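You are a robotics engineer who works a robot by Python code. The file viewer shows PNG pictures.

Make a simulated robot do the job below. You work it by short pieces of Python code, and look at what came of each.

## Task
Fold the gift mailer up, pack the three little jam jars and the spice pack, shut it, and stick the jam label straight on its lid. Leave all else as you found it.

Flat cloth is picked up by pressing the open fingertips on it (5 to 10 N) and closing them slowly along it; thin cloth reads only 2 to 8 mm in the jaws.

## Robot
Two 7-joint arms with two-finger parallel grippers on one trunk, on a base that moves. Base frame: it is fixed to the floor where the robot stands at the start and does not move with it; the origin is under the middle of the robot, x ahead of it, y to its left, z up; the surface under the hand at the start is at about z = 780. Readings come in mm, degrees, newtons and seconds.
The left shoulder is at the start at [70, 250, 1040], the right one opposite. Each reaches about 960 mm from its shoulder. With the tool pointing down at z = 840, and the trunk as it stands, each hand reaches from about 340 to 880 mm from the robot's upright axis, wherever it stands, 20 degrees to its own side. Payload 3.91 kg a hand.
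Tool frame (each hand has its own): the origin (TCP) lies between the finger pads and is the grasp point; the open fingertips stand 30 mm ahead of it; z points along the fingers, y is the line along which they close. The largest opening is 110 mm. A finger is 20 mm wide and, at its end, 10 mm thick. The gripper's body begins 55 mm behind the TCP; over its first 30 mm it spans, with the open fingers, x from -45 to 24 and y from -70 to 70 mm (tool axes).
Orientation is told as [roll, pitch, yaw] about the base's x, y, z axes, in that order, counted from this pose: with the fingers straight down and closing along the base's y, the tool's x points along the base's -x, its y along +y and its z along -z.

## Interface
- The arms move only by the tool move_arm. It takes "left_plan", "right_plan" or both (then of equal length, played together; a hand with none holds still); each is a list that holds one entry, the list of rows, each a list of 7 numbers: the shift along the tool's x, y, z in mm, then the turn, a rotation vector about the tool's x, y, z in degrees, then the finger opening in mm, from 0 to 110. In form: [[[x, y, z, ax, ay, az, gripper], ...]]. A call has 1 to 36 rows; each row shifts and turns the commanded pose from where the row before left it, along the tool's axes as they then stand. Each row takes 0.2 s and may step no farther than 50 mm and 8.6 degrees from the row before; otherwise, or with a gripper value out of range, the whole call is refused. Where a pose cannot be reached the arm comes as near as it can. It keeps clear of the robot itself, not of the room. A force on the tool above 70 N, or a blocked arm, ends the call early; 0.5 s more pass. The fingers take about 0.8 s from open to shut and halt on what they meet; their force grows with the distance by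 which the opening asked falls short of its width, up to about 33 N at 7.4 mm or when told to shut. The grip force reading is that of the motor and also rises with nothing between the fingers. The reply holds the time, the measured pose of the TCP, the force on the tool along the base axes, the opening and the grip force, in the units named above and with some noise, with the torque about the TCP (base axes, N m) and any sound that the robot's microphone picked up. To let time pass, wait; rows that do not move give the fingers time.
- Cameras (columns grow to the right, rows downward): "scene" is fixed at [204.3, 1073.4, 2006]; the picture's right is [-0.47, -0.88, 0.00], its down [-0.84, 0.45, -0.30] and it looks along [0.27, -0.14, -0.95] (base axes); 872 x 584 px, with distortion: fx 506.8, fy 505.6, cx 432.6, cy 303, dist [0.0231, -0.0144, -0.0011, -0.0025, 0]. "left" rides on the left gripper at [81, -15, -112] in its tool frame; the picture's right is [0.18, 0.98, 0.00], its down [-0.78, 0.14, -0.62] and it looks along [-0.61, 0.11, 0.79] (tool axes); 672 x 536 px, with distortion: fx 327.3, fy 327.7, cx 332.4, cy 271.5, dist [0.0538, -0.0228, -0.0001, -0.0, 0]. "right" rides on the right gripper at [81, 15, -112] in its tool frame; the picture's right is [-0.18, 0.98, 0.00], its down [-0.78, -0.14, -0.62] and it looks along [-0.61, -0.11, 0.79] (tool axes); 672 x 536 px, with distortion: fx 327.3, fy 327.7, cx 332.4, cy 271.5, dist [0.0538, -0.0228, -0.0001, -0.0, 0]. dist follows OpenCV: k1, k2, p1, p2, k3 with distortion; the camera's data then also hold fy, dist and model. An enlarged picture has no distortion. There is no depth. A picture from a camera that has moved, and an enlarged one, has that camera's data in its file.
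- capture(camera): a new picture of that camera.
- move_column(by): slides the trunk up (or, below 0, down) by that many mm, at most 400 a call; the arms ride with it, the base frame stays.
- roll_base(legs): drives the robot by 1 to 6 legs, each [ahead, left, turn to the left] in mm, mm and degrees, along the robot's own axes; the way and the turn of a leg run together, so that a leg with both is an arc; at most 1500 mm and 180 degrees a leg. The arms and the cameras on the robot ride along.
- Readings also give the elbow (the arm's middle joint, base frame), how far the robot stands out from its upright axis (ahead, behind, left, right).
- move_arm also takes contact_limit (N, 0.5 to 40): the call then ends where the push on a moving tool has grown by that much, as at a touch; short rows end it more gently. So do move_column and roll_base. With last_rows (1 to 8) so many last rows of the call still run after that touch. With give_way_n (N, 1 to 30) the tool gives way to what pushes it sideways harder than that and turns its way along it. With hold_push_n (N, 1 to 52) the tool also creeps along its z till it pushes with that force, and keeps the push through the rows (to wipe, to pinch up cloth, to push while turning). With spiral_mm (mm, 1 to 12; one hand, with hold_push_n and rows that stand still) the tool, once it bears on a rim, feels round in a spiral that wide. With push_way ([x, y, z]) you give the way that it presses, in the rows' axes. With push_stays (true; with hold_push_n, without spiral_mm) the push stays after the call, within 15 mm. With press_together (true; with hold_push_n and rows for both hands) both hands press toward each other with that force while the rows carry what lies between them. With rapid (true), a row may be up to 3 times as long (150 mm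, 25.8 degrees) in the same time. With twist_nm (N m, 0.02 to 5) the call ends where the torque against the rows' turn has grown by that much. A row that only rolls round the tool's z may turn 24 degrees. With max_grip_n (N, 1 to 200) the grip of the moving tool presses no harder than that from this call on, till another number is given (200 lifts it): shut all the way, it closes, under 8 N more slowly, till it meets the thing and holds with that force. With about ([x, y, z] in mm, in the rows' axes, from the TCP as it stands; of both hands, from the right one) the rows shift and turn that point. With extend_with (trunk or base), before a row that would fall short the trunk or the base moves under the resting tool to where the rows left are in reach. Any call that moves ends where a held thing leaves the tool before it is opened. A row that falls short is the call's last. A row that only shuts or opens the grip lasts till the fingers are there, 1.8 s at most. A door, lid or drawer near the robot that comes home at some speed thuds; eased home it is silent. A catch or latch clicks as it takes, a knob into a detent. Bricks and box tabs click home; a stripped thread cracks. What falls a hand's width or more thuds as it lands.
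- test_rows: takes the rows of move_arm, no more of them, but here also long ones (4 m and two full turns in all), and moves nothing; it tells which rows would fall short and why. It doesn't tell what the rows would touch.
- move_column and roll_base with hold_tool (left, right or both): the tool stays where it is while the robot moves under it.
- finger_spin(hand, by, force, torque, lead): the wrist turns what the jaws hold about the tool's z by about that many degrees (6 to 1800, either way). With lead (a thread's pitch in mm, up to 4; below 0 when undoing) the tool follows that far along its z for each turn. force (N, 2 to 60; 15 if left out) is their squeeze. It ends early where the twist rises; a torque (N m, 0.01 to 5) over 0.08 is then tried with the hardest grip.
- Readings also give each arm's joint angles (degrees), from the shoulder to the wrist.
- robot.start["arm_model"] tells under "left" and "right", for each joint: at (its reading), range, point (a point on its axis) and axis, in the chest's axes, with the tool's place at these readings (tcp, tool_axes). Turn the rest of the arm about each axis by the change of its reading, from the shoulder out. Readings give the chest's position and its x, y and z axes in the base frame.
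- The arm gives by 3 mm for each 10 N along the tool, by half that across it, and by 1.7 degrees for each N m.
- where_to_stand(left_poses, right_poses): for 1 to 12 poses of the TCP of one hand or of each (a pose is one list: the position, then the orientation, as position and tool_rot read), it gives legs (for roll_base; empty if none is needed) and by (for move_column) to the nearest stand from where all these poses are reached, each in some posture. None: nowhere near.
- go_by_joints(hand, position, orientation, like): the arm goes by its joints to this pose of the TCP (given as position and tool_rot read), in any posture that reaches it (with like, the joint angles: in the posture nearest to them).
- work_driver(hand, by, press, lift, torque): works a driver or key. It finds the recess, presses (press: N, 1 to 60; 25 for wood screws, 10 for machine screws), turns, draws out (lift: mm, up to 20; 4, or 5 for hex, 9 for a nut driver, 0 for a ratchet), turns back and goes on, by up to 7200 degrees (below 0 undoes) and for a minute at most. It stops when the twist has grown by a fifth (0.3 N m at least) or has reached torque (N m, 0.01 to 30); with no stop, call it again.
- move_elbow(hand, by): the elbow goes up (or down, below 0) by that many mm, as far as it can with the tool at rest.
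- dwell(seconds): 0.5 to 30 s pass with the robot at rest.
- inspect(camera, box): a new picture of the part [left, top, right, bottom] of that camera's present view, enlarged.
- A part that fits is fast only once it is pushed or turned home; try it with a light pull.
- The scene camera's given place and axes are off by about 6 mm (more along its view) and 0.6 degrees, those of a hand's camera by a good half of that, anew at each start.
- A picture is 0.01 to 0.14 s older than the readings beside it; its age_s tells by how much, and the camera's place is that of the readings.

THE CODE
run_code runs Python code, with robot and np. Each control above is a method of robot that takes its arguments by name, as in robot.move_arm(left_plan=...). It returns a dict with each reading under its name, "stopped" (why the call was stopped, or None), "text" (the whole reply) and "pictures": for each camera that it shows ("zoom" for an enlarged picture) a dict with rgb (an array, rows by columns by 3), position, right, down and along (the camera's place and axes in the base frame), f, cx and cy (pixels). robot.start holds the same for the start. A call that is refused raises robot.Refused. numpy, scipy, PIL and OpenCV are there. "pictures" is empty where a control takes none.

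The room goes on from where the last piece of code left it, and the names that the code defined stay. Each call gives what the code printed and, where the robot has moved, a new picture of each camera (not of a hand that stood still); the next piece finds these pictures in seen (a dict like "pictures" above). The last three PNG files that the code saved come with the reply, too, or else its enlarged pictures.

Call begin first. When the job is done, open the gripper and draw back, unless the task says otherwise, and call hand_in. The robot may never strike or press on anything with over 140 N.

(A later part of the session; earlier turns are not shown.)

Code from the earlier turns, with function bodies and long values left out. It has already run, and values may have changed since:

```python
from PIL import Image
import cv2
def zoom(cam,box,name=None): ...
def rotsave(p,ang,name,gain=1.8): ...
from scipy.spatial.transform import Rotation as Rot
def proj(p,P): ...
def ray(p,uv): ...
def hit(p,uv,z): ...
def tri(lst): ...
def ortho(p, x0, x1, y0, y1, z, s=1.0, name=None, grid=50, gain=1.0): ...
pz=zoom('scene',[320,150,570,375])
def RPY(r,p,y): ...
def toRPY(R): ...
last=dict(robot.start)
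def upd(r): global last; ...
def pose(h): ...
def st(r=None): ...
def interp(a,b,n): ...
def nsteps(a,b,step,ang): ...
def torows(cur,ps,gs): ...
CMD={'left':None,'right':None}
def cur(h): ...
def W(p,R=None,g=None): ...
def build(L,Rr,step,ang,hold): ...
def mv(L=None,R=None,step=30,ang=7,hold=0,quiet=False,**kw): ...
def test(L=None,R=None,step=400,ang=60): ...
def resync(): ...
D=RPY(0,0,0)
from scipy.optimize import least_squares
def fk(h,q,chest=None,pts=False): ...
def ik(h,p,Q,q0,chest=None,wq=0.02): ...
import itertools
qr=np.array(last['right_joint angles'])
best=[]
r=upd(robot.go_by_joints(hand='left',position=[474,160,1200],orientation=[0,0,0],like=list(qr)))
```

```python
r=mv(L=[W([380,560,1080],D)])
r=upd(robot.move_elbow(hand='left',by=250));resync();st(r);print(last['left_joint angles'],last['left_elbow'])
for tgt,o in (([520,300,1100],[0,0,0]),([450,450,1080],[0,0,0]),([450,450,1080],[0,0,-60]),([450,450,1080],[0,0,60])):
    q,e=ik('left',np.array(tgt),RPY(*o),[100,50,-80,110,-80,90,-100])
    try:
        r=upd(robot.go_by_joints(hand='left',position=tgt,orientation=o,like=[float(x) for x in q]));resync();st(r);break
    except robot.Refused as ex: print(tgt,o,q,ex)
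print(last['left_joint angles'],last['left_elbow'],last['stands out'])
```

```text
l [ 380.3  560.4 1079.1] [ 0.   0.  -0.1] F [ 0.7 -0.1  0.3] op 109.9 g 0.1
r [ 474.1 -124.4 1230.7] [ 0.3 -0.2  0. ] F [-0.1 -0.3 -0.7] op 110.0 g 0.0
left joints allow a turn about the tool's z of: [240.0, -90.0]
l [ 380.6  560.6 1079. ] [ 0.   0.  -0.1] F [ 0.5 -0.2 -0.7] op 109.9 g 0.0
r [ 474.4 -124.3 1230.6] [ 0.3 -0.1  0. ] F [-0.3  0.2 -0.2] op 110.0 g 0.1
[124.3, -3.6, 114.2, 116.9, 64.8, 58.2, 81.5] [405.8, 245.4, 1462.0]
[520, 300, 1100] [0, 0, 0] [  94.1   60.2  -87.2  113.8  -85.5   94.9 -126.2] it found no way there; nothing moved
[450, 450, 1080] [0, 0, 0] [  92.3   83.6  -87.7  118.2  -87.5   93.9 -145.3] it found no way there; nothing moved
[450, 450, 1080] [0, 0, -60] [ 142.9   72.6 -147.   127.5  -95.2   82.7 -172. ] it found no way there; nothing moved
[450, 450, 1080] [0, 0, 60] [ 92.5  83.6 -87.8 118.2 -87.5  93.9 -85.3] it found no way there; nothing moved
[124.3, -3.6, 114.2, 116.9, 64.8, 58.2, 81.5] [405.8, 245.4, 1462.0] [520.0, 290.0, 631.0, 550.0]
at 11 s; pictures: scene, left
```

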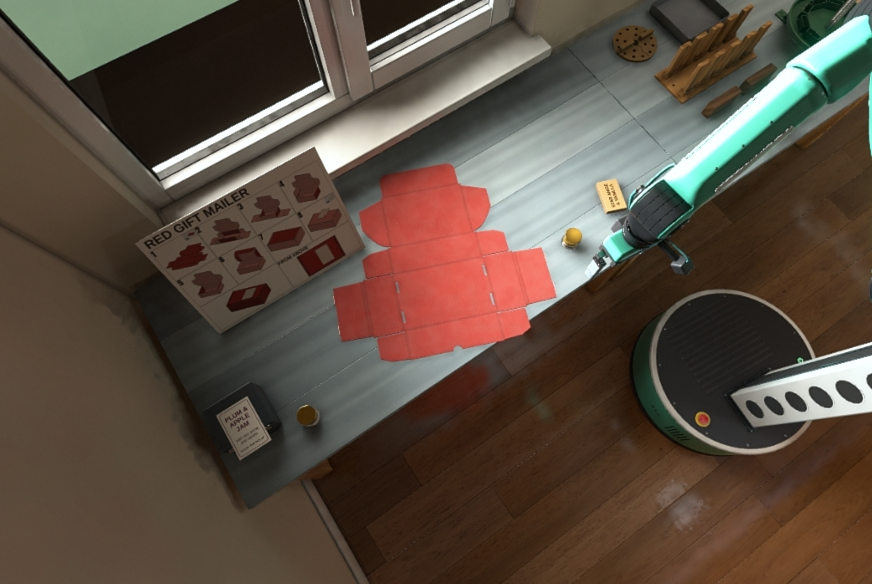

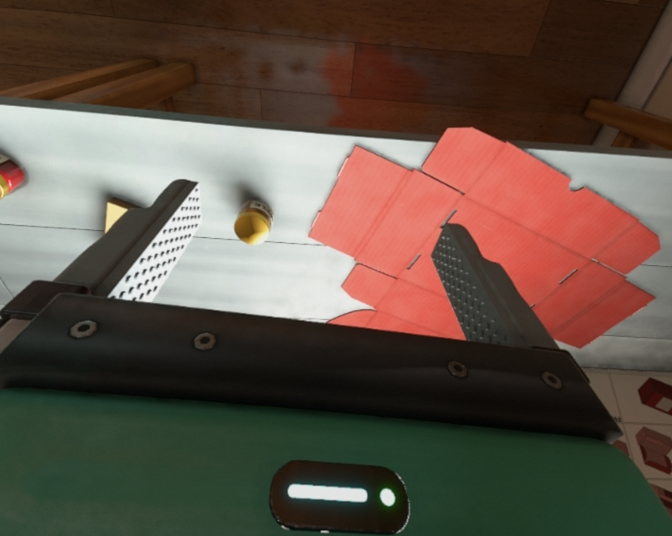

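```python
q0=np.array(last['left_joint angles']); qt=np.array([100,45,-82,113,-76,99,-108.])
qmid=np.array([50,15,0,100,0,70,0.])
for a,b in ((q0,qmid),(qmid,qt)):
    for s in np.linspace(0,1,6):
        q=a+(b-a)*s; p,Q,P=fk('left',q,pts=True); print(q,p,toRPY(Q),'elbow',P[3])
```

```text
[124.3  -3.6 114.2 116.9  64.8  58.2  81.5] [ 377.6  559.6 1081.1] [ 0.  -0.1 -0. ] elbow [ 406.5  241.3 1458.8]
[109.4   0.1  91.4 113.5  51.8  60.6  65.2] [ 248.4  657.7 1154.8] [ 9.3 26.9 -7.5] elbow [ 448.4  269.2 1372.7]
[ 94.6   3.8  68.5 110.1  38.9  62.9  48.9] [ 176.   677.2 1300.5] [  7.6  58.7 -13.5] elbow [ 467.   293.8 1279.1]
[ 79.7   7.6  45.7 106.8  25.9  65.3  32.6] [ 205.2  610.8 1453.4] [ -92.6   85.5 -108.4] elbow [ 461.8  315.3 1183.4]
[ 64.9  11.3  22.8 103.4  13.   67.6  16.3] [ 325.8  471.2 1526.7] [-171.7   60.6 -174.4] elbow [ 432.5  334.4 1090.9]
[ 50.  15.   0. 100.   0.  70.   0.] [ 466.1  291.7 1458. ] [ 167.3   40.3 -176.7] elbow [ 379.8  352.2 1007.2]
[ 50.  15.   0. 100.   0.  70.   0.] [ 466.1  291.7 1458. ] [ 167.3   40.3 -176.7] elbow [ 379.8  352.2 1007.2]
[ 60.   21.  -16.4 102.6 -15.2  75.8 -21.6] [ 426.5  157.1 1453.4] [ 157.9   66.3 -164.9] elbow [ 405.7  386.6 1069.1]
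[ 70.   27.  -32.8 105.2 -30.4  81.6 -43.2] [ 410.3   71.9 1389.4] [-39.2  81.4   7.4] elbow [ 416.3  420.4 1132.5]
[ 80.   33.  -49.2 107.8 -45.6  87.4 -64.8] [ 426.5   50.5 1302.4] [-29.6  48.6  15.7] elbow [ 411.8  453.6 1193.5]
[ 90.   39.  -65.6 110.4 -60.8  93.2 -86.4] [ 464.7   90.6 1225.9] [-19.7  19.8  12.3] elbow [ 393.4  485.9 1248.6]
[ 100.   45.  -82.  113.  -76.   99. -108.] [ 504.8  176.3 1178.9] [-2.2  0.7  2. ] elbow [ 363.   517.1 1294.7]
at 11 s; pictures: none, as the robot has not moved
```

```python
mv(R=[W([500,-300,1150],D)],quiet=True)
def gj(h,q):
    p,Q=fk(h,q)
    r=upd(robot.go_by_joints(hand=h,position=[float(x) for x in p],orientation=[float(x) for x in toRPY(Q)],like=[float(x) for x in q]));CMD[h]=None
    print(last[h+'_joint angles'],last[h+'_position'],r['stopped']); return r
chain=[[95,4,68,110,39,45,49],[70,10,30,103,17,35,22],[60,20,-10,102,-10,35,-15],[80,33,-49,108,-45,65,-65],qt]
for q in chain:
    print(fk('left',q)[0])
    r=gj('left',np.array(q,float))
    if r['stopped']: break
st()
```

```text
[ 177.7  721.1 1351.5]
[109.9, -0.2, 79.0, 110.3, 12.1, 37.5, 70.5] [176.7, 720.5, 1350.9] None
[ 355.3  562.1 1596.3]
[150.1, -9.6, 127.0, 103.6, 76.0, -105.2, -92.0] [355.1, 563.9, 1596.4] None
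[ 520.1  215.1 1566.3]
Traceback (most recent call last):
  File "code12", line 10, in <module>
    r=gj('left',np.array(q,float))
  File "code12", line 5, in gj
    r=upd(robot.go_by_joints(hand=h,position=[float(x) for x in p],orientation=[float(x) for x in toRPY(Q)],like=[float(x) for x in q]));CMD[h]=None
          ~~~~~~~~~~~~~~~~~~^^^^^^^^^^^^^^^^^^^^^^^^^^^^^^^^^^^^^^^^^^^^^^^^^^^^^^^^^^^^^^^^^^^^^^^^^^^^^^^^^^^^^^^^^^^^^^^^^^^^^^^^^^^
Refused: it found no way there; nothing moved
at 21 s; pictures: scene, right, left
```

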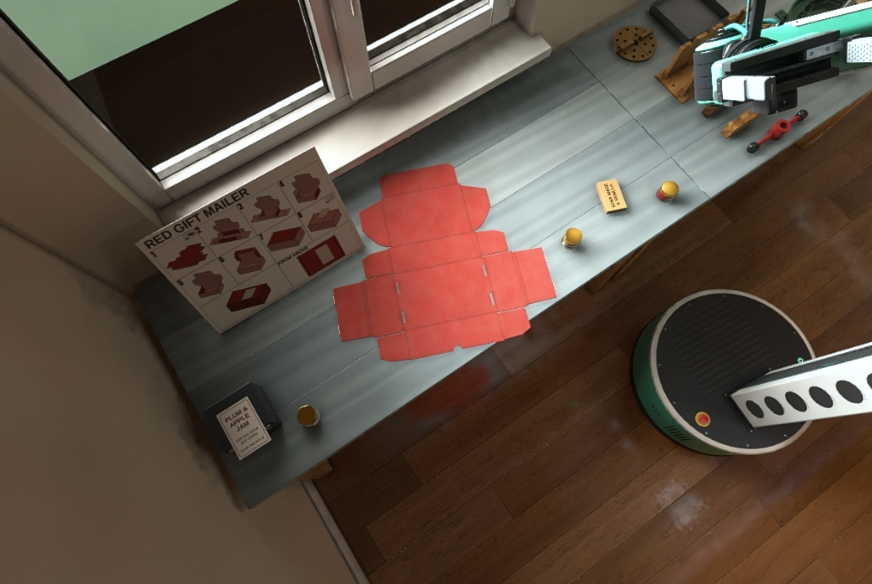

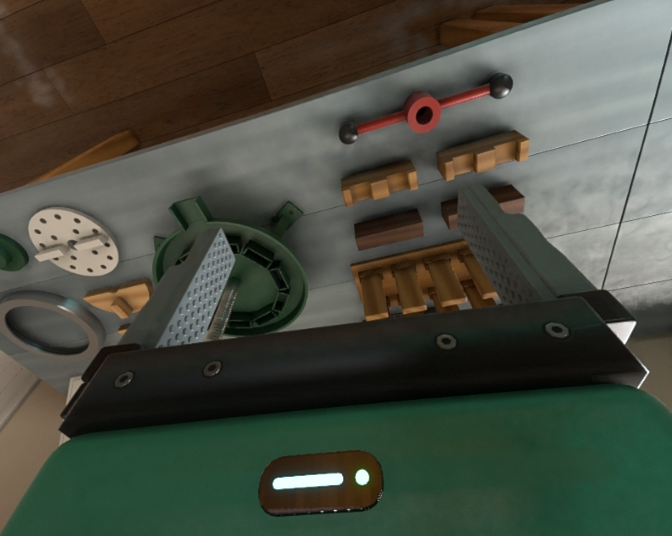

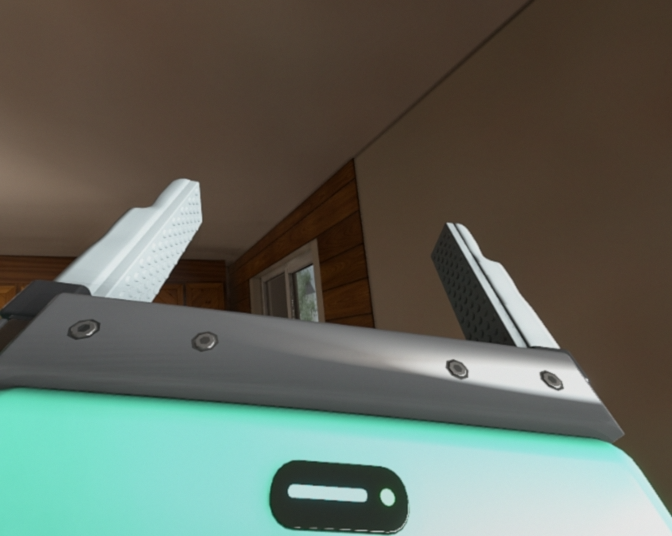

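```python
print(last['left_elbow'])
for i in range(2):
    r=upd(robot.move_elbow(hand='left',by=-300));resync();print(last['left_joint angles'],last['left_elbow'],r['stopped'])
```

```text
[275.2, 201.4, 1581.6]
[134.2, -17.7, 108.0, 103.8, 89.6, -86.7, -89.4] [351.0, 146.9, 1510.9] None
[134.3, -17.7, 108.1, 103.8, 89.6, -86.8, -89.5] [350.6, 146.7, 1511.4] None
at 23 s; pictures: scene
```

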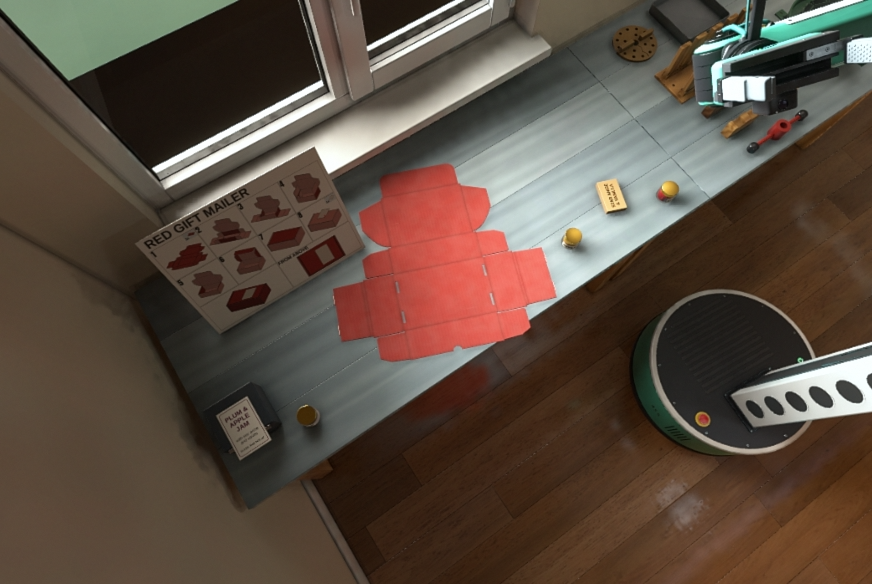

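```python
r=mv(L=[W([330,800,1500])]);print(last['left_joint angles'],last['left_elbow'])
for i in range(2):
    r=upd(robot.move_elbow(hand='left',by=-300));resync();print(last['left_joint angles'],last['left_elbow'],r['stopped'])
```

```text
l [ 329.3  799.9 1498.4] [-163.7   39.4  173.4] F [0.5 0.1 0.9] op 109.9 g 0.1
r [ 500.  -303.1 1148.7] [-0.2 -0.4  0. ] F [-0.1 -0.1  0.8] op 110.0 g 0.1
left joints allow a turn about the tool's z of: [90.0, -250.0]
[124.2, 15.8, 106.5, 80.2, 88.6, -85.6, -78.2] [389.3, 380.0, 1456.5]
[77.9, 21.3, 60.0, 80.1, 161.1, -45.3, -107.7] [430.0, 410.6, 1174.2] None
[76.7, 21.7, 59.4, 80.3, 163.2, -45.2, -108.9] [427.5, 414.0, 1169.1] None
at 28 s; pictures: scene, left
```

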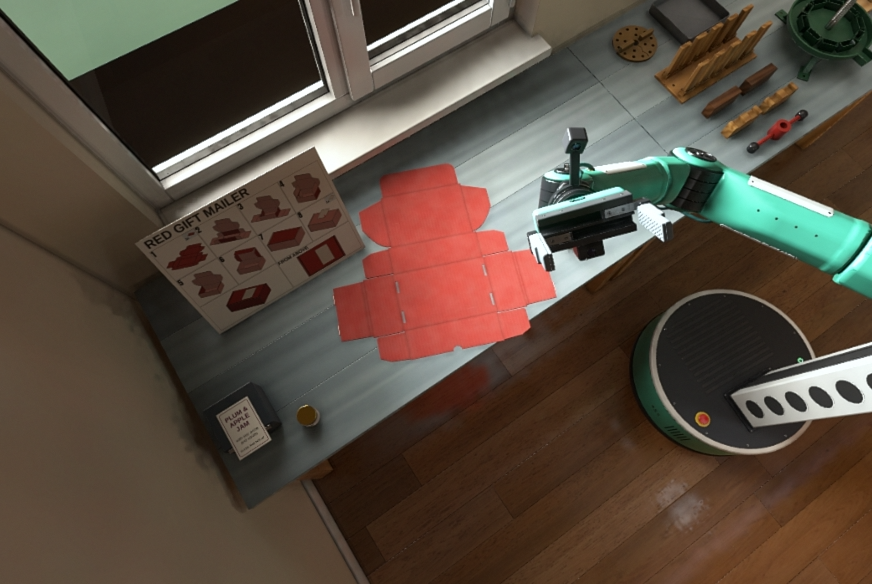

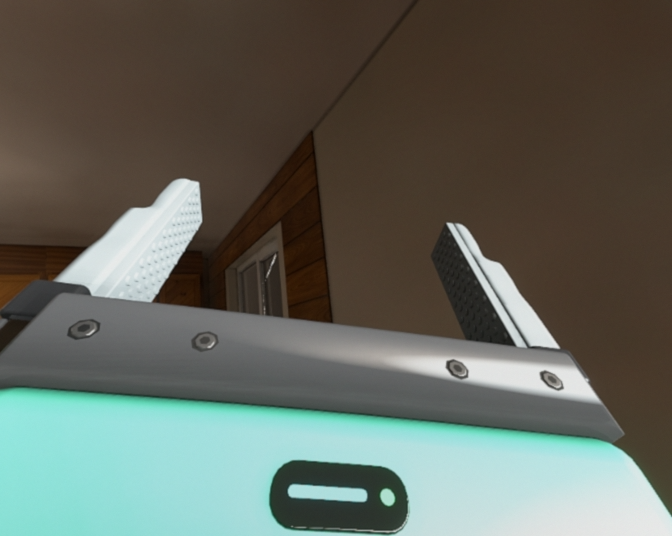

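```python
for q in ([70,50,-20,85,-20,35,-20],[60,35,10,85,0,35,0],[65,30,30,80,0,40,30]):
    print(fk('left',q)[0],toRPY(fk('left',q)[1]))
    try:
        r=gj('left',np.array(q,float));break
    except robot.Refused as ex: print(ex)
print(last['left_elbow'])
```

```text
[ 623.9  384.5 1582.3] [ 145.5   35.  -114.6]
[-32.4, 120.7, 39.2, 85.6, 73.9, 58.2, -77.6] [624.1, 384.0, 1580.9] None
[200.1, 585.4, 1418.5]
at 34 s; pictures: scene, left
```

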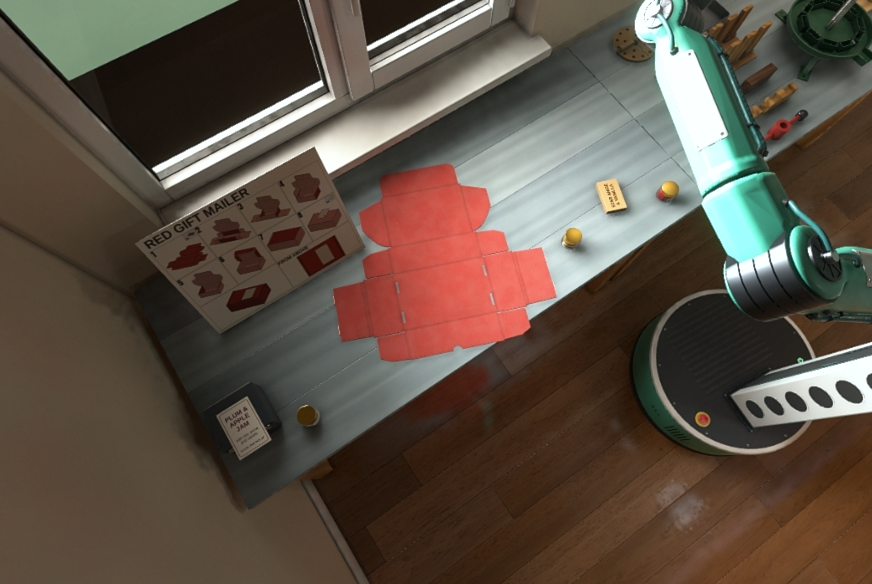

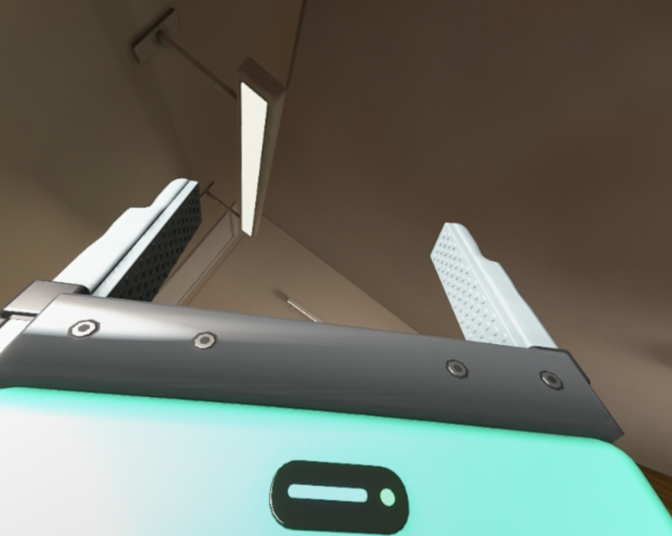

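```python
for q in (qt,[90,50,-60,100,-60,70,-80],[80,55,-40,95,-40,50,-50]):
    print(fk('left',q)[0],toRPY(fk('left',q)[1]))
    try:
        r=gj('left',np.array(q,float));break
    except robot.Refused as ex: print(ex)
print(last['left_elbow'])
```

```text
[ 504.1  177.5 1185.4] [-2.2  0.7  2. ]
[101.1, 45.3, -82.8, 113.7, -75.4, 98.6, -107.6] [503.4, 177.7, 1185.4] None
[357.7, 521.1, 1306.5]
at 40 s; pictures: scene, left
```

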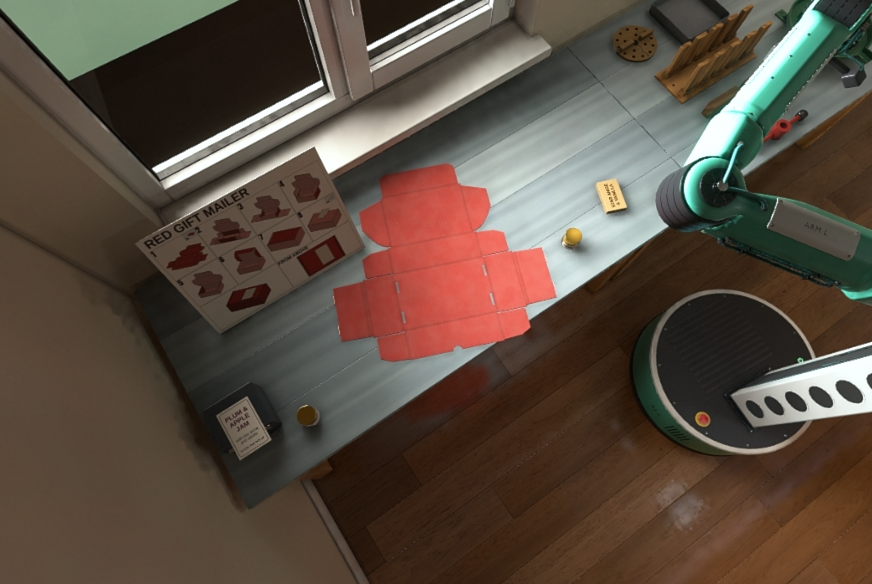

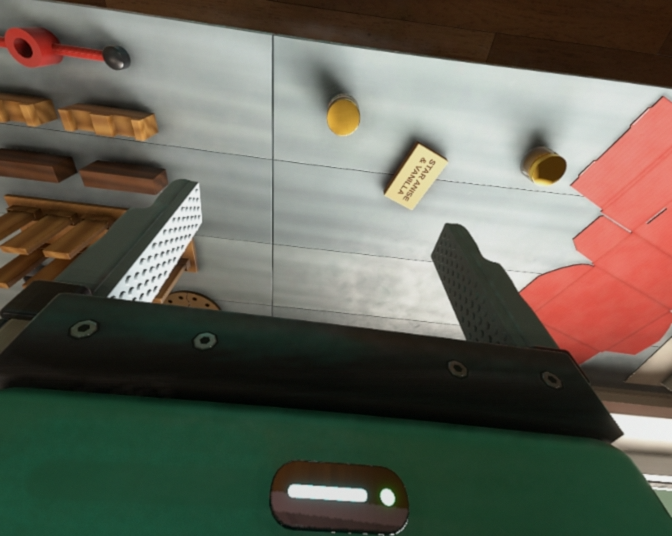

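```python
mv(L=[W([480,150,1120],D)],R=[W([480,-150,1120],D)],quiet=True)
print(last['stands out'])
r=upd(robot.roll_base(legs=[[0,790,0]]));resync();st(r);print(last['robot x, y, heading'],last['stands out'],last['chest position'])
```

```text
[528.0, 290.0, 576.0, 572.0]
l [ 475.2  952.  1119. ] [0.1 0.1 0.5] F [-0.7 -0.4  0.5] op 109.9 g 0.1
r [ 479.7  655.9 1120. ] [0.2 0.2 0.8] F [-0.7  0.4 -0.7] op 110.0 g 0.1
[-4.6, 800.6, 0.5] [528.0, 290.0, 575.0, 573.0] [0.6, 796.6, 1237.2]
at 47 s; pictures: scene, right, left
```

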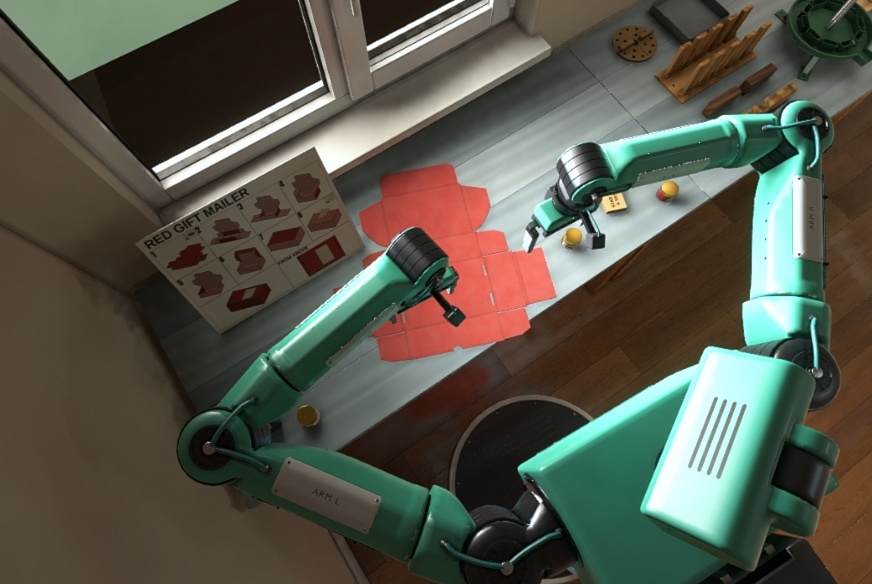

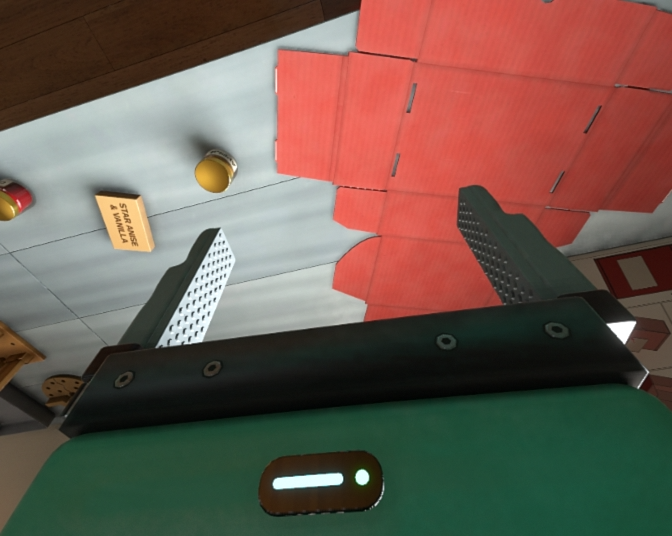

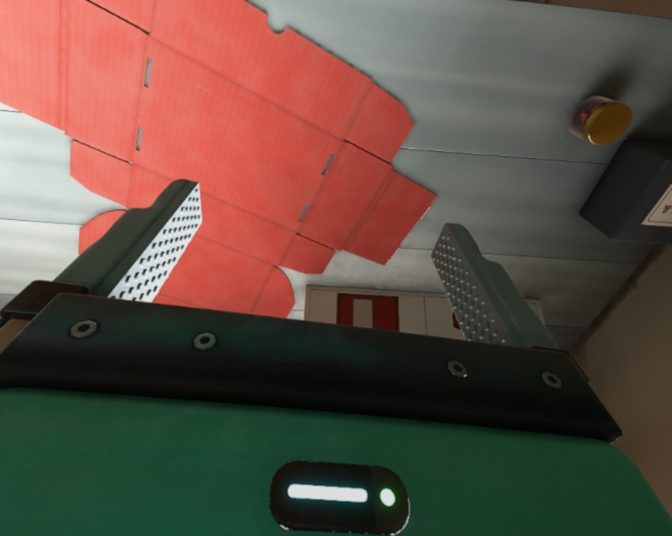

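```python
ortho(seen['right'],330,950,450,1150,781,1.4,'a.png',50)
ortho(seen['left'],330,950,450,1150,781,1.4,'b.png',50)
def ZX(z,x):
    z=np.array(z,float);z/=np.linalg.norm(z);x=np.array(x,float);x=x-z*(x@z);x/=np.linalg.norm(x)
    return np.stack([x,np.cross(z,x),z],1)
def cap(cam,name=None):
    p=robot.capture(camera=cam)['pictures'][cam]
    if name: Image.fromarray(p['rgb']).save(name)
    return p
RL=RPY(-70,0,0)
print(RL)
test(L=[W([560,980,1050],RL)])
```

```text
[[-1.   0.   0. ]
 [ 0.   0.3 -0.9]
 [ 0.  -0.9 -0.3]]
every row is in reach
at 47 s; pictures: scene, a.png, b.png
```

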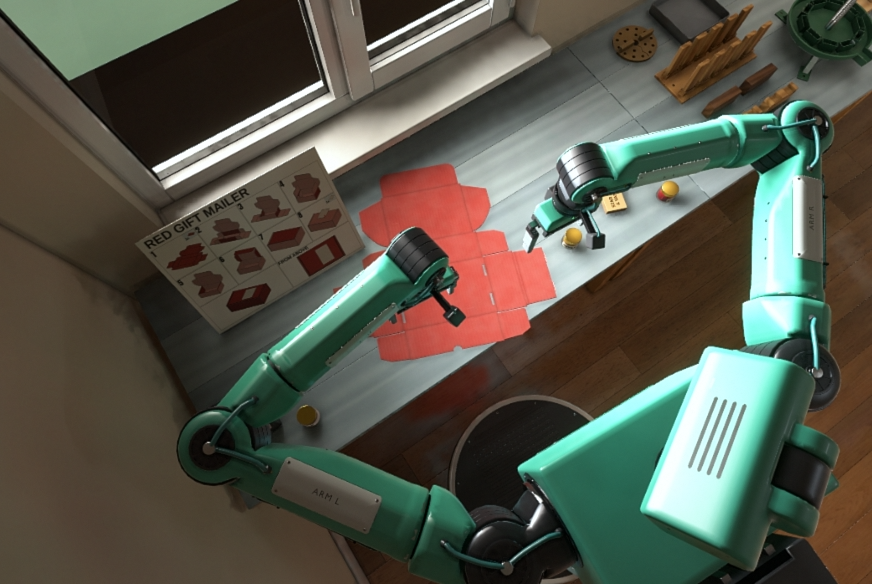

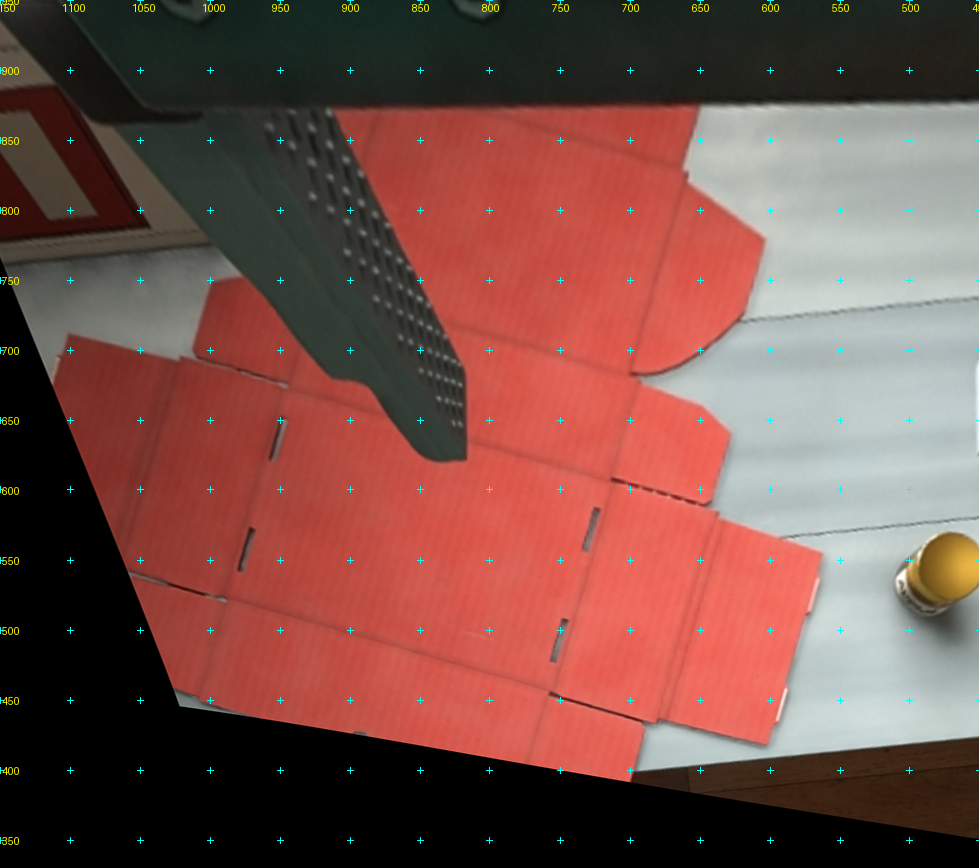

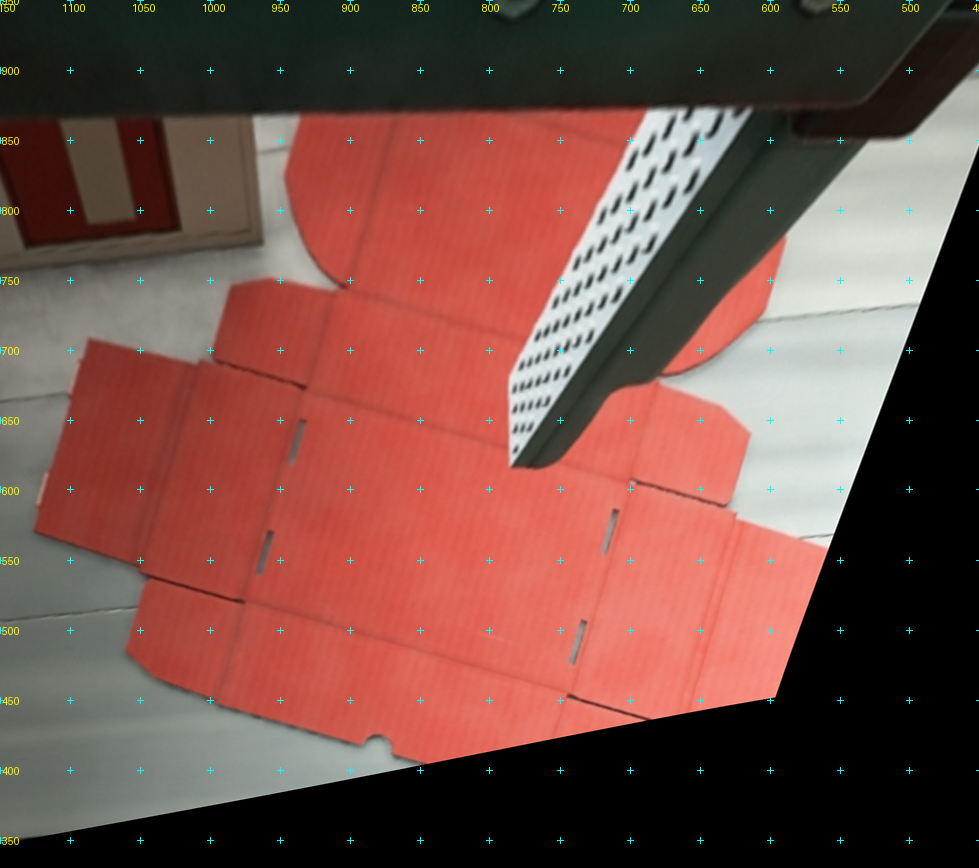

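```python
mv(L=[W([600,900,950],RPY(-60,0,0))],R=[W([660,540,900],D,0)],quiet=True)
mv(R=[W([660,540,835],D,0)],hold=2)
r=mv(R=[W([660,540,800],D,0)],step=2,contact_limit=3)
r=upd(robot.dwell(seconds=0.5));st(r)
```

```text
l [598.7 899.7 950.8] [-60.1   0.1   0. ] F [-0.3  0.  -0.5] op 109.9 g 0.0
r [658.7 539.4 836.6] [-0.3  0.1  0. ] F [0.2 0.4 0.6] op 0.1 g 25.5
right joints allow a turn about the tool's z of: [310.0, -30.0]
l [598.7 899.7 950.7] [-60.1   0.1   0. ] F [0.  0.2 0.7] op 109.9 g 0.0
r [658.8 541.  811. ] [-0.4  0.1  0.1] F [ 0.2 -0.4 -0.1] op 0.1 g 25.5
STOPPED stopped in row 17 (right hand): the force on the tool changed by as much as was asked; the commanded pose now lies on the row's line, as far along as the tool got
right joints allow a turn about the tool's z of: [340.0, -30.0] | stopped in row 17 (right hand): the force on the tool changed by as much as was asked; the commanded pose now lies on the row's line, as far along as the tool got
l [598.7 899.8 950.8] [-60.1   0.1   0. ] F [-1.   0.  -1.2] op 109.9 g 0.1
r [658.8 541.  811. ] [-0.4  0.1  0.1] F [ 0.4 -0.3  0.3] op 0.1 g 26.0
at 56 s; pictures: scene, right, left
```

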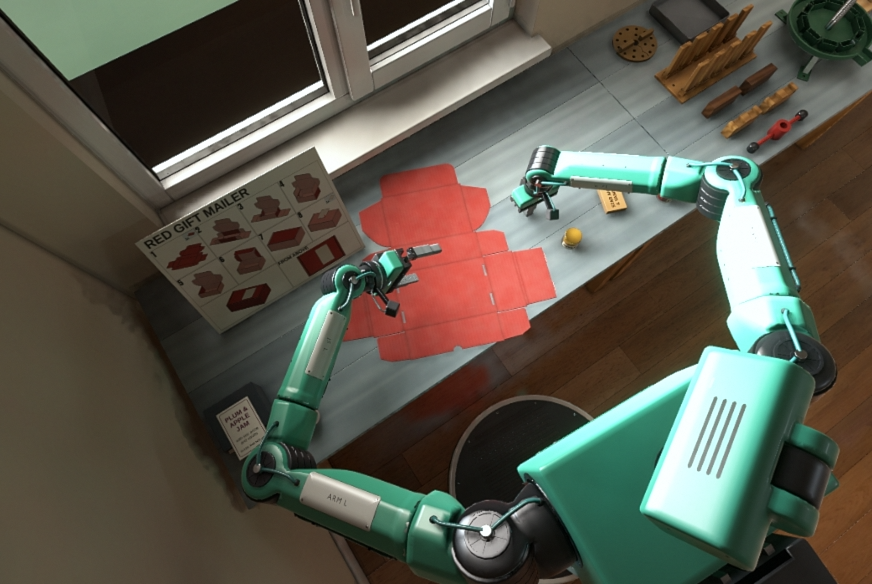

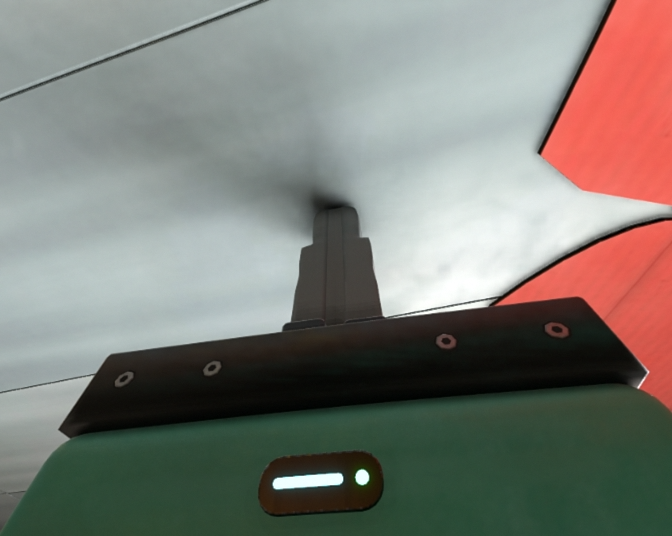

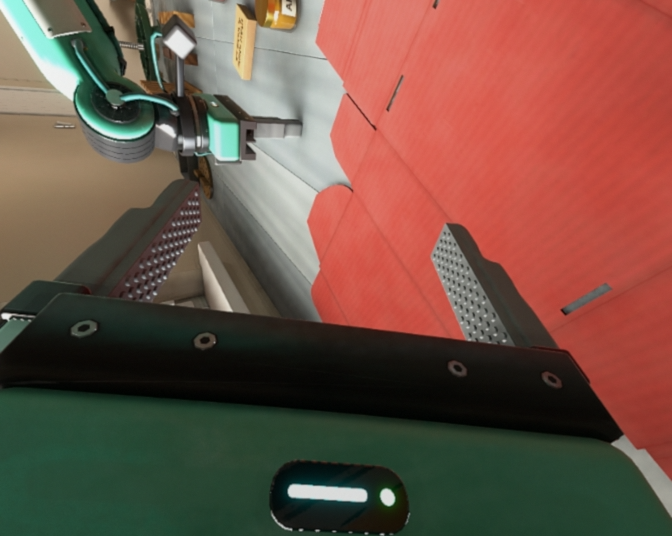

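```python
def rel(h,d,**kw):
    p,R=cur(h); w=[W(p+np.array(d,float))]
    return mv(L=w if h=='left' else None,R=w if h=='right' else None,**kw)
def one(h,w,**kw): return mv(L=w if h=='left' else None,R=w if h=='right' else None,**kw)
for i in range(4):
    r=rel('right',[0,0,-0.7],hold=3,quiet=True);print(cur('right')[0],last['right_position'],last['right_contact_force'])
zoom('left',[150,20,370,180],'a.png');zoom('right',[470,60,670,260],'b.png');zoom('right',[270,170,400,340],'c.png')
rel('right',[0,0,15])
```

```text
[658.8 541.  810.3] [658.9, 541.0, 811.0] [-0.3, -0.8, 0.8]
[658.8 541.  809.6] [658.9, 541.0, 810.9] [-0.5, -1.3, 3.0]
[658.8 541.  808.9] [658.9, 541.0, 810.9] [-2.1, -1.9, 6.4]
[658.8 541.  808.2] [658.9, 541.0, 810.9] [-2.1, -1.6, 7.1]
l [598.7 900.  951. ] [-60.1   0.1   0. ] F [ 0.1 -0.1 -0.8] op 109.9 g 0.0
r [659.6 540.5 822. ] [-0.4  0.   0.1] F [-0.4 -0.4  0.9] op 0.1 g 25.5
right joints allow a turn about the tool's z of: [310.0, -30.0]
at 60 s; pictures: scene, right, a.png, b.png, c.png
```

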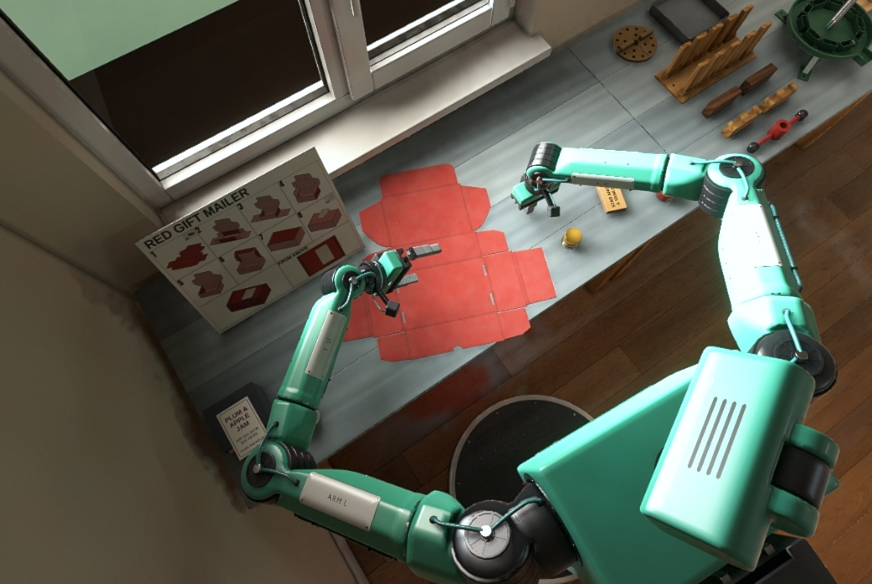

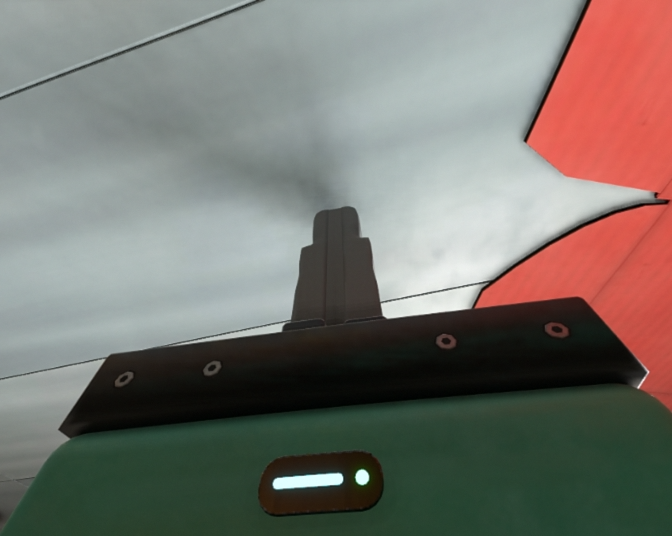

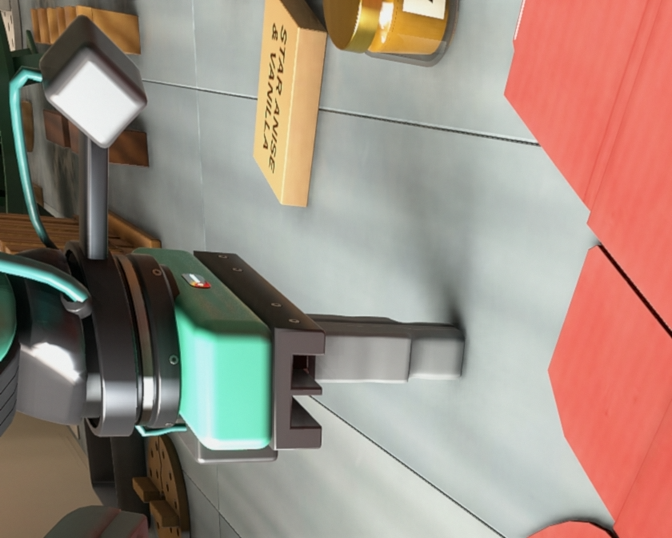

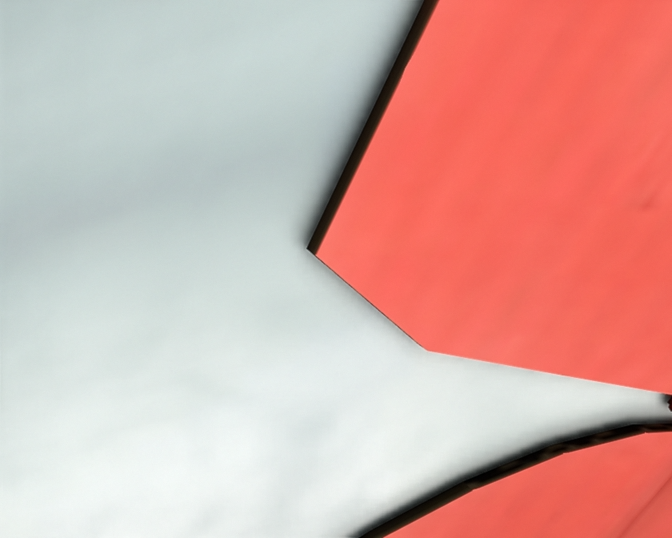

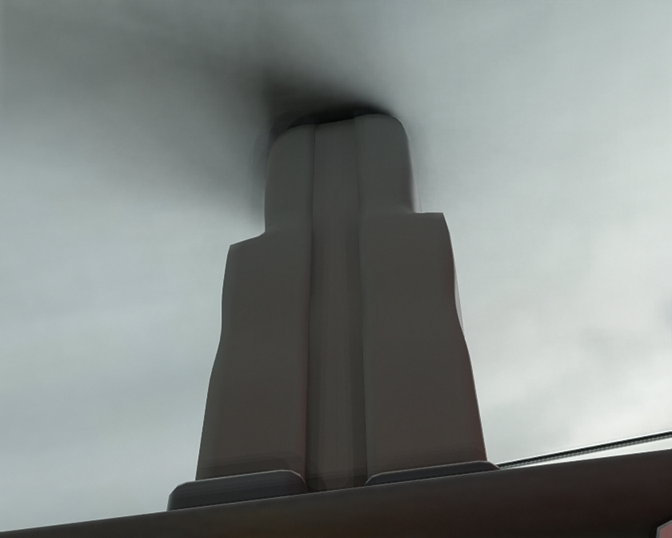

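```python
ZT=781.
views={'left':[],'right':[]}
mv(L=[W([500,1100,1100],D)],R=[W([600,560,980],D,110)],quiet=True)
Rv=[([560,700,1000],RPY(0,0,0)),([520,760,1020],RPY(0,10,-15)),([600,700,960],RPY(20,10,-20)),([560,850,1000],RPY(0,15,-90)),([650,850,1050],RPY(0,10,-170)),([560,640,920],RPY(25,0,0))]
for p,Q in Rv:
    r=mv(R=[W(p,Q)],hold=3,quiet=True)
    if 'short' in r['text']: print(r['text'])
    views['right'].append(cap('right'))
mv(R=[W([520,500,1080],D)],quiet=True)
Lv=[([560,960,1000],RPY(0,0,0)),([520,880,1020],RPY(0,10,15)),([600,980,960],RPY(-20,10,20)),([560,850,1000],RPY(0,15,90)),([650,850,1050],RPY(0,10,170)),([560,1000,920],RPY(-25,0,0))]
for p,Q in Lv:
    r=mv(L=[W(p,Q)],hold=3,quiet=True)
    if 'short' in r['text']: print(r['text'])
    views['left'].append(cap('left'))
mv(L=[W([500,1100,1080],D)])
Image.fromarray(np.vstack([np.hstack([v['rgb'][:330:2,::2] for v in views[h][i:i+3]]) for h in views for i in (0,3)])).save('a.png')
```

```text
l [ 500.7 1100.6 1081.5] [-0.1  0.  -0.1] F [ 0.1 -0.3  0.1] op 109.9 g 0.2
r [ 519.   499.4 1077.6] [ 0.3  0.1 -0.5] F [-0.9  0.7 -0.1] op 109.9 g 0.1
left joints allow a turn about the tool's z of: [40.0, -290.0]
at 103 s; pictures: scene, right, left, a.png
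```

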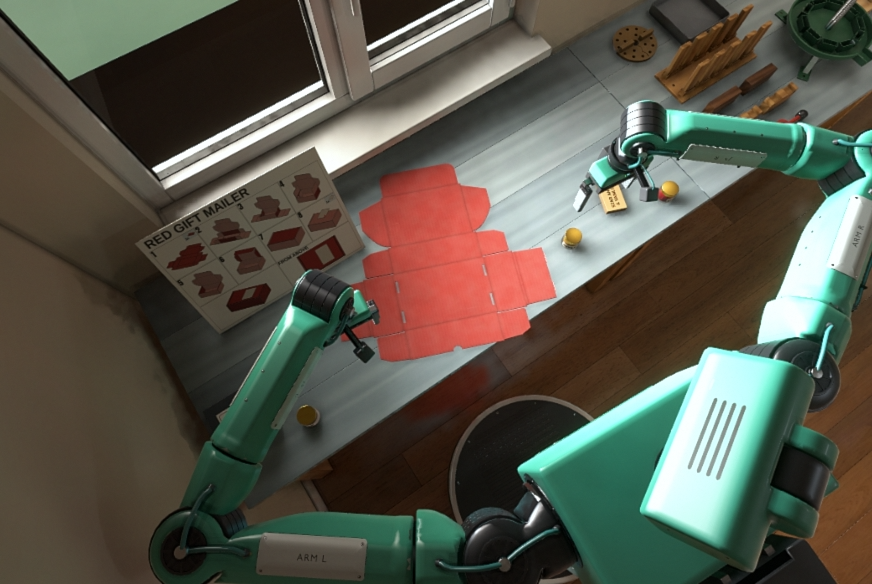

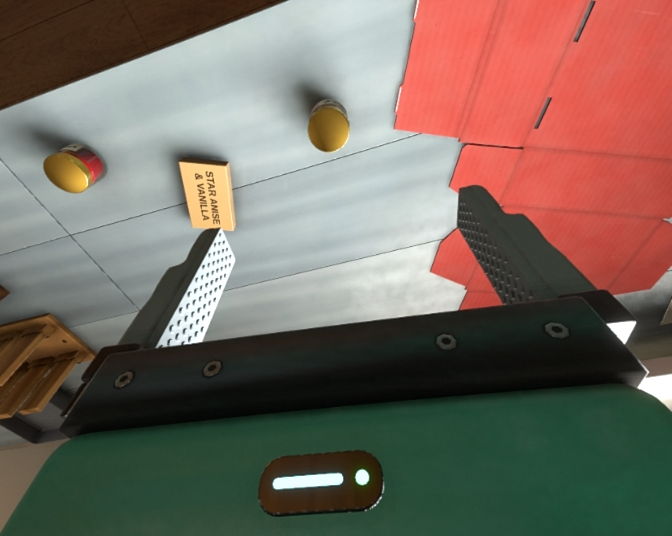

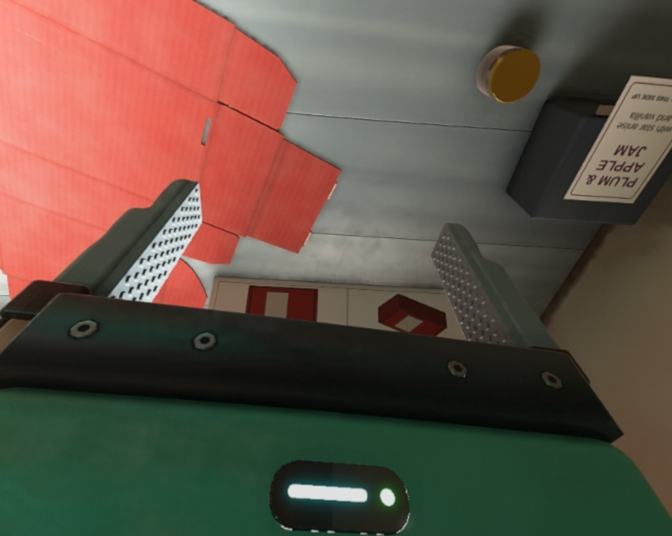

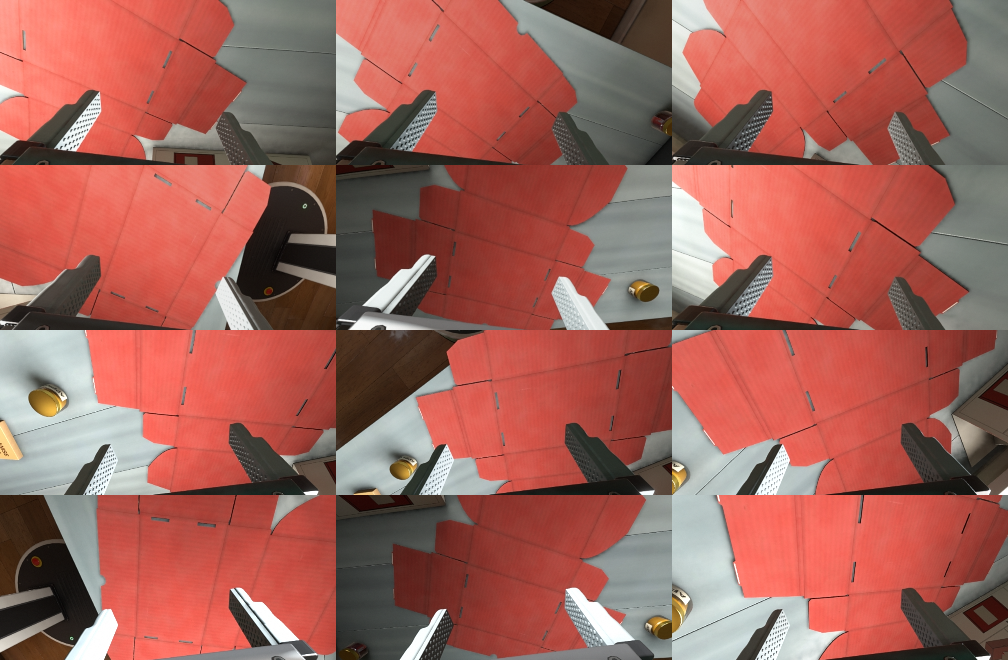

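```python
def redness(im):
    a=np.asarray(im).astype(np.float32); return np.clip(((a[...,0]-a[...,1])/(a[...,0]+25)-0.1)/0.3,0,1)
X0,X1,Y0,Y1,SC=330,980,520,1180,3.0
def O(p): return redness(ortho(p,X0,X1,Y0,Y1,784,SC,None,0))
ref=O(pz)
# landmarks from the scene top view (pixels of the 1.7x picture)
lm_px=[(342,543),(304,676),(717,650),(680,783),(92,420),(27,651),(995,677),(930,908),(138,794),(173,826),(441,897),(884,534),(850,502),(262,355),(308,347),(924,301),(349,137),(761,970),(400,359),(768,466),(240,438),(862,615),(158,704),(790,881)]
LM=np.array([[950-v/1.7,1150-u/1.7,784] for u,v in lm_px])
obs=[]
def grip_mask(p,h):
    m=np.zeros((536,672),np.uint8)
    if h=='left': pts=[(0,280),(50,275),(125,200),(185,170),(210,180),(210,225),(170,295),(425,325),(425,250),(445,215),(470,220),(520,270),(560,335),(672,380),(672,536),(0,536)]
    else: pts=[(0,380),(100,335),(160,265),(205,220),(230,222),(243,262),(210,335),(475,298),(450,225),(452,180),(480,178),(530,210),(590,280),(672,310),(672,536),(0,536)]
    cv2.fillPoly(m,[np.array(pts)],1); return m
for h in views:
    for vi,v in enumerate(views[h]):
        o=O(v); gm=grip_mask(v,h)
        for li,P in enumerate(LM):
            ring=np.array([P+[a,b,0] for a in (-26,0,26) for b in (-26,0,26)])
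            uv=proj(v,ring)
            if ((ring-v['position'])@v['along']).min()<50 or uv.min()<2 or uv[:,0].max()>669 or uv[:,1].max()>530: continue
            if gm[uv[:,1].astype(int),uv[:,0].astype(int)].any(): continue
            cu,cvv=int(round((Y1-P[1])*SC)),int(round((X1-P[0])*SC)); a=int(19*SC); b=int(33*SC)
            T=ref[cvv-a:cvv+a+1,cu-a:cu+a+1]; Sx=o[cvv-b:cvv+b+1,cu-b:cu+b+1]
            m=cv2.matchTemplate(Sx,T,cv2.TM_CCOEFF_NORMED); _,mx,_,loc=cv2.minMaxLoc(m)
            if mx<0.8: continue
            du,dv=loc[0]-(b-a),loc[1]-(b-a)
            Pw=np.array([X1-(cvv+dv)/SC,Y1-(cu+du)/SC,784])
            LM[li]=[X1-cvv/SC,Y1-cu/SC,784]
            obs.append((h,vi,li,ray(v,proj(v,Pw))))
print(len(obs))
def corr(v,x):
    Rc=np.stack([v['right'],v['down'],v['along']],1)
    R2=Rc@Rot.from_rotvec(np.radians(x[3:6])).as_matrix()
    w=dict(v); w['position']=v['position']+Rc@x[:3]; w['right'],w['down'],w['along']=R2.T
    return w
def res(x):
    C={'left':x[:6],'right':x[6:12],'scene':x[12:18]}; L=x[18:].reshape(-1,2); out=[]
    cv_={(h,i):corr(v,C[h]) for h in views for i,v in enumerate(views[h])}
    def err(v,w,d,l):
        Rc=np.stack([v['right'],v['down'],v['along']],1);R2=np.stack([w['right'],w['down'],w['along']],1)
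        d=R2@np.linalg.solve(Rc,d); P=w['position']+d*(784-w['position'][2])/d[2]; return P[:2]-l
    for h,vi,li,d in obs: out+=list(err(views[h][vi],cv_[h,vi],d,L[li]))
    ws=corr(pz,C['scene'])
    for li,P in enumerate(LM):
        d=P-pz['position']; out+=list(err(pz,ws,d,L[li]))
    out+=list(x[:12]/np.array([3,3,3,.4,.4,.4]*2)*0.7)+list(x[12:18]/np.array([6,6,10,.6,.6,.6])*0.7)
    return np.array(out)
x0=np.r_[np.zeros(18),LM[:,:2].ravel()]
s=least_squares(res,x0,loss='soft_l1')
np.set_printoptions(precision=2)
print(np.std(res(x0)),np.std(s.fun),np.median(np.abs(s.fun)));print(s.x[:18].reshape(3,6))
np.set_printoptions(precision=1)
CAL={'left':s.x[:6],'right':s.x[6:12],'scene':s.x[12:18]}
for h in views:
    for vi in range(6):
        e=np.array([s.fun[2*k:2*k+2] for k,o in enumerate(obs) if o[0]==h and o[1]==vi]);print(h,vi,len(e),e.mean(0),e.std(0))
```

```text
94
6.0319447771208 0.8707637318785029 0.42336744955736094
[[ 5.78  3.36  2.31  0.21  0.02  0.16]
 [-1.68  3.36 -0.33  0.51 -0.32 -0.18]
 [-5.62 -1.11 -9.59  0.17  0.33  0.13]]
left 0 10 [-0.6 -1. ] [0.3 0.6]
left 1 9 [1.1 0.3] [0.8 0.4]
left 2 7 [0.3 0.7] [0.5 0.6]
left 3 2 [ 1.6 -0.8] [0.5 0.4]
left 4 11 [0.2 0.5] [0.5 0.5]
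left 5 8 [0.  2.8] [1.  1.2]
right 0 9 [-0.2  0.4] [0.2 0.5]
right 1 9 [0.5 0.2] [0.2 0.3]
right 2 6 [-0.4 -0.7] [0.1 0.5]
right 3 5 [-0.3 -1.3] [0.4 0.2]
right 4 11 [ 0.1 -0.5] [0.4 0.4]
right 5 7 [-0.9 -0.4] [0.6 0.3]
at 103 s; pictures: none, as the robot has not moved
```

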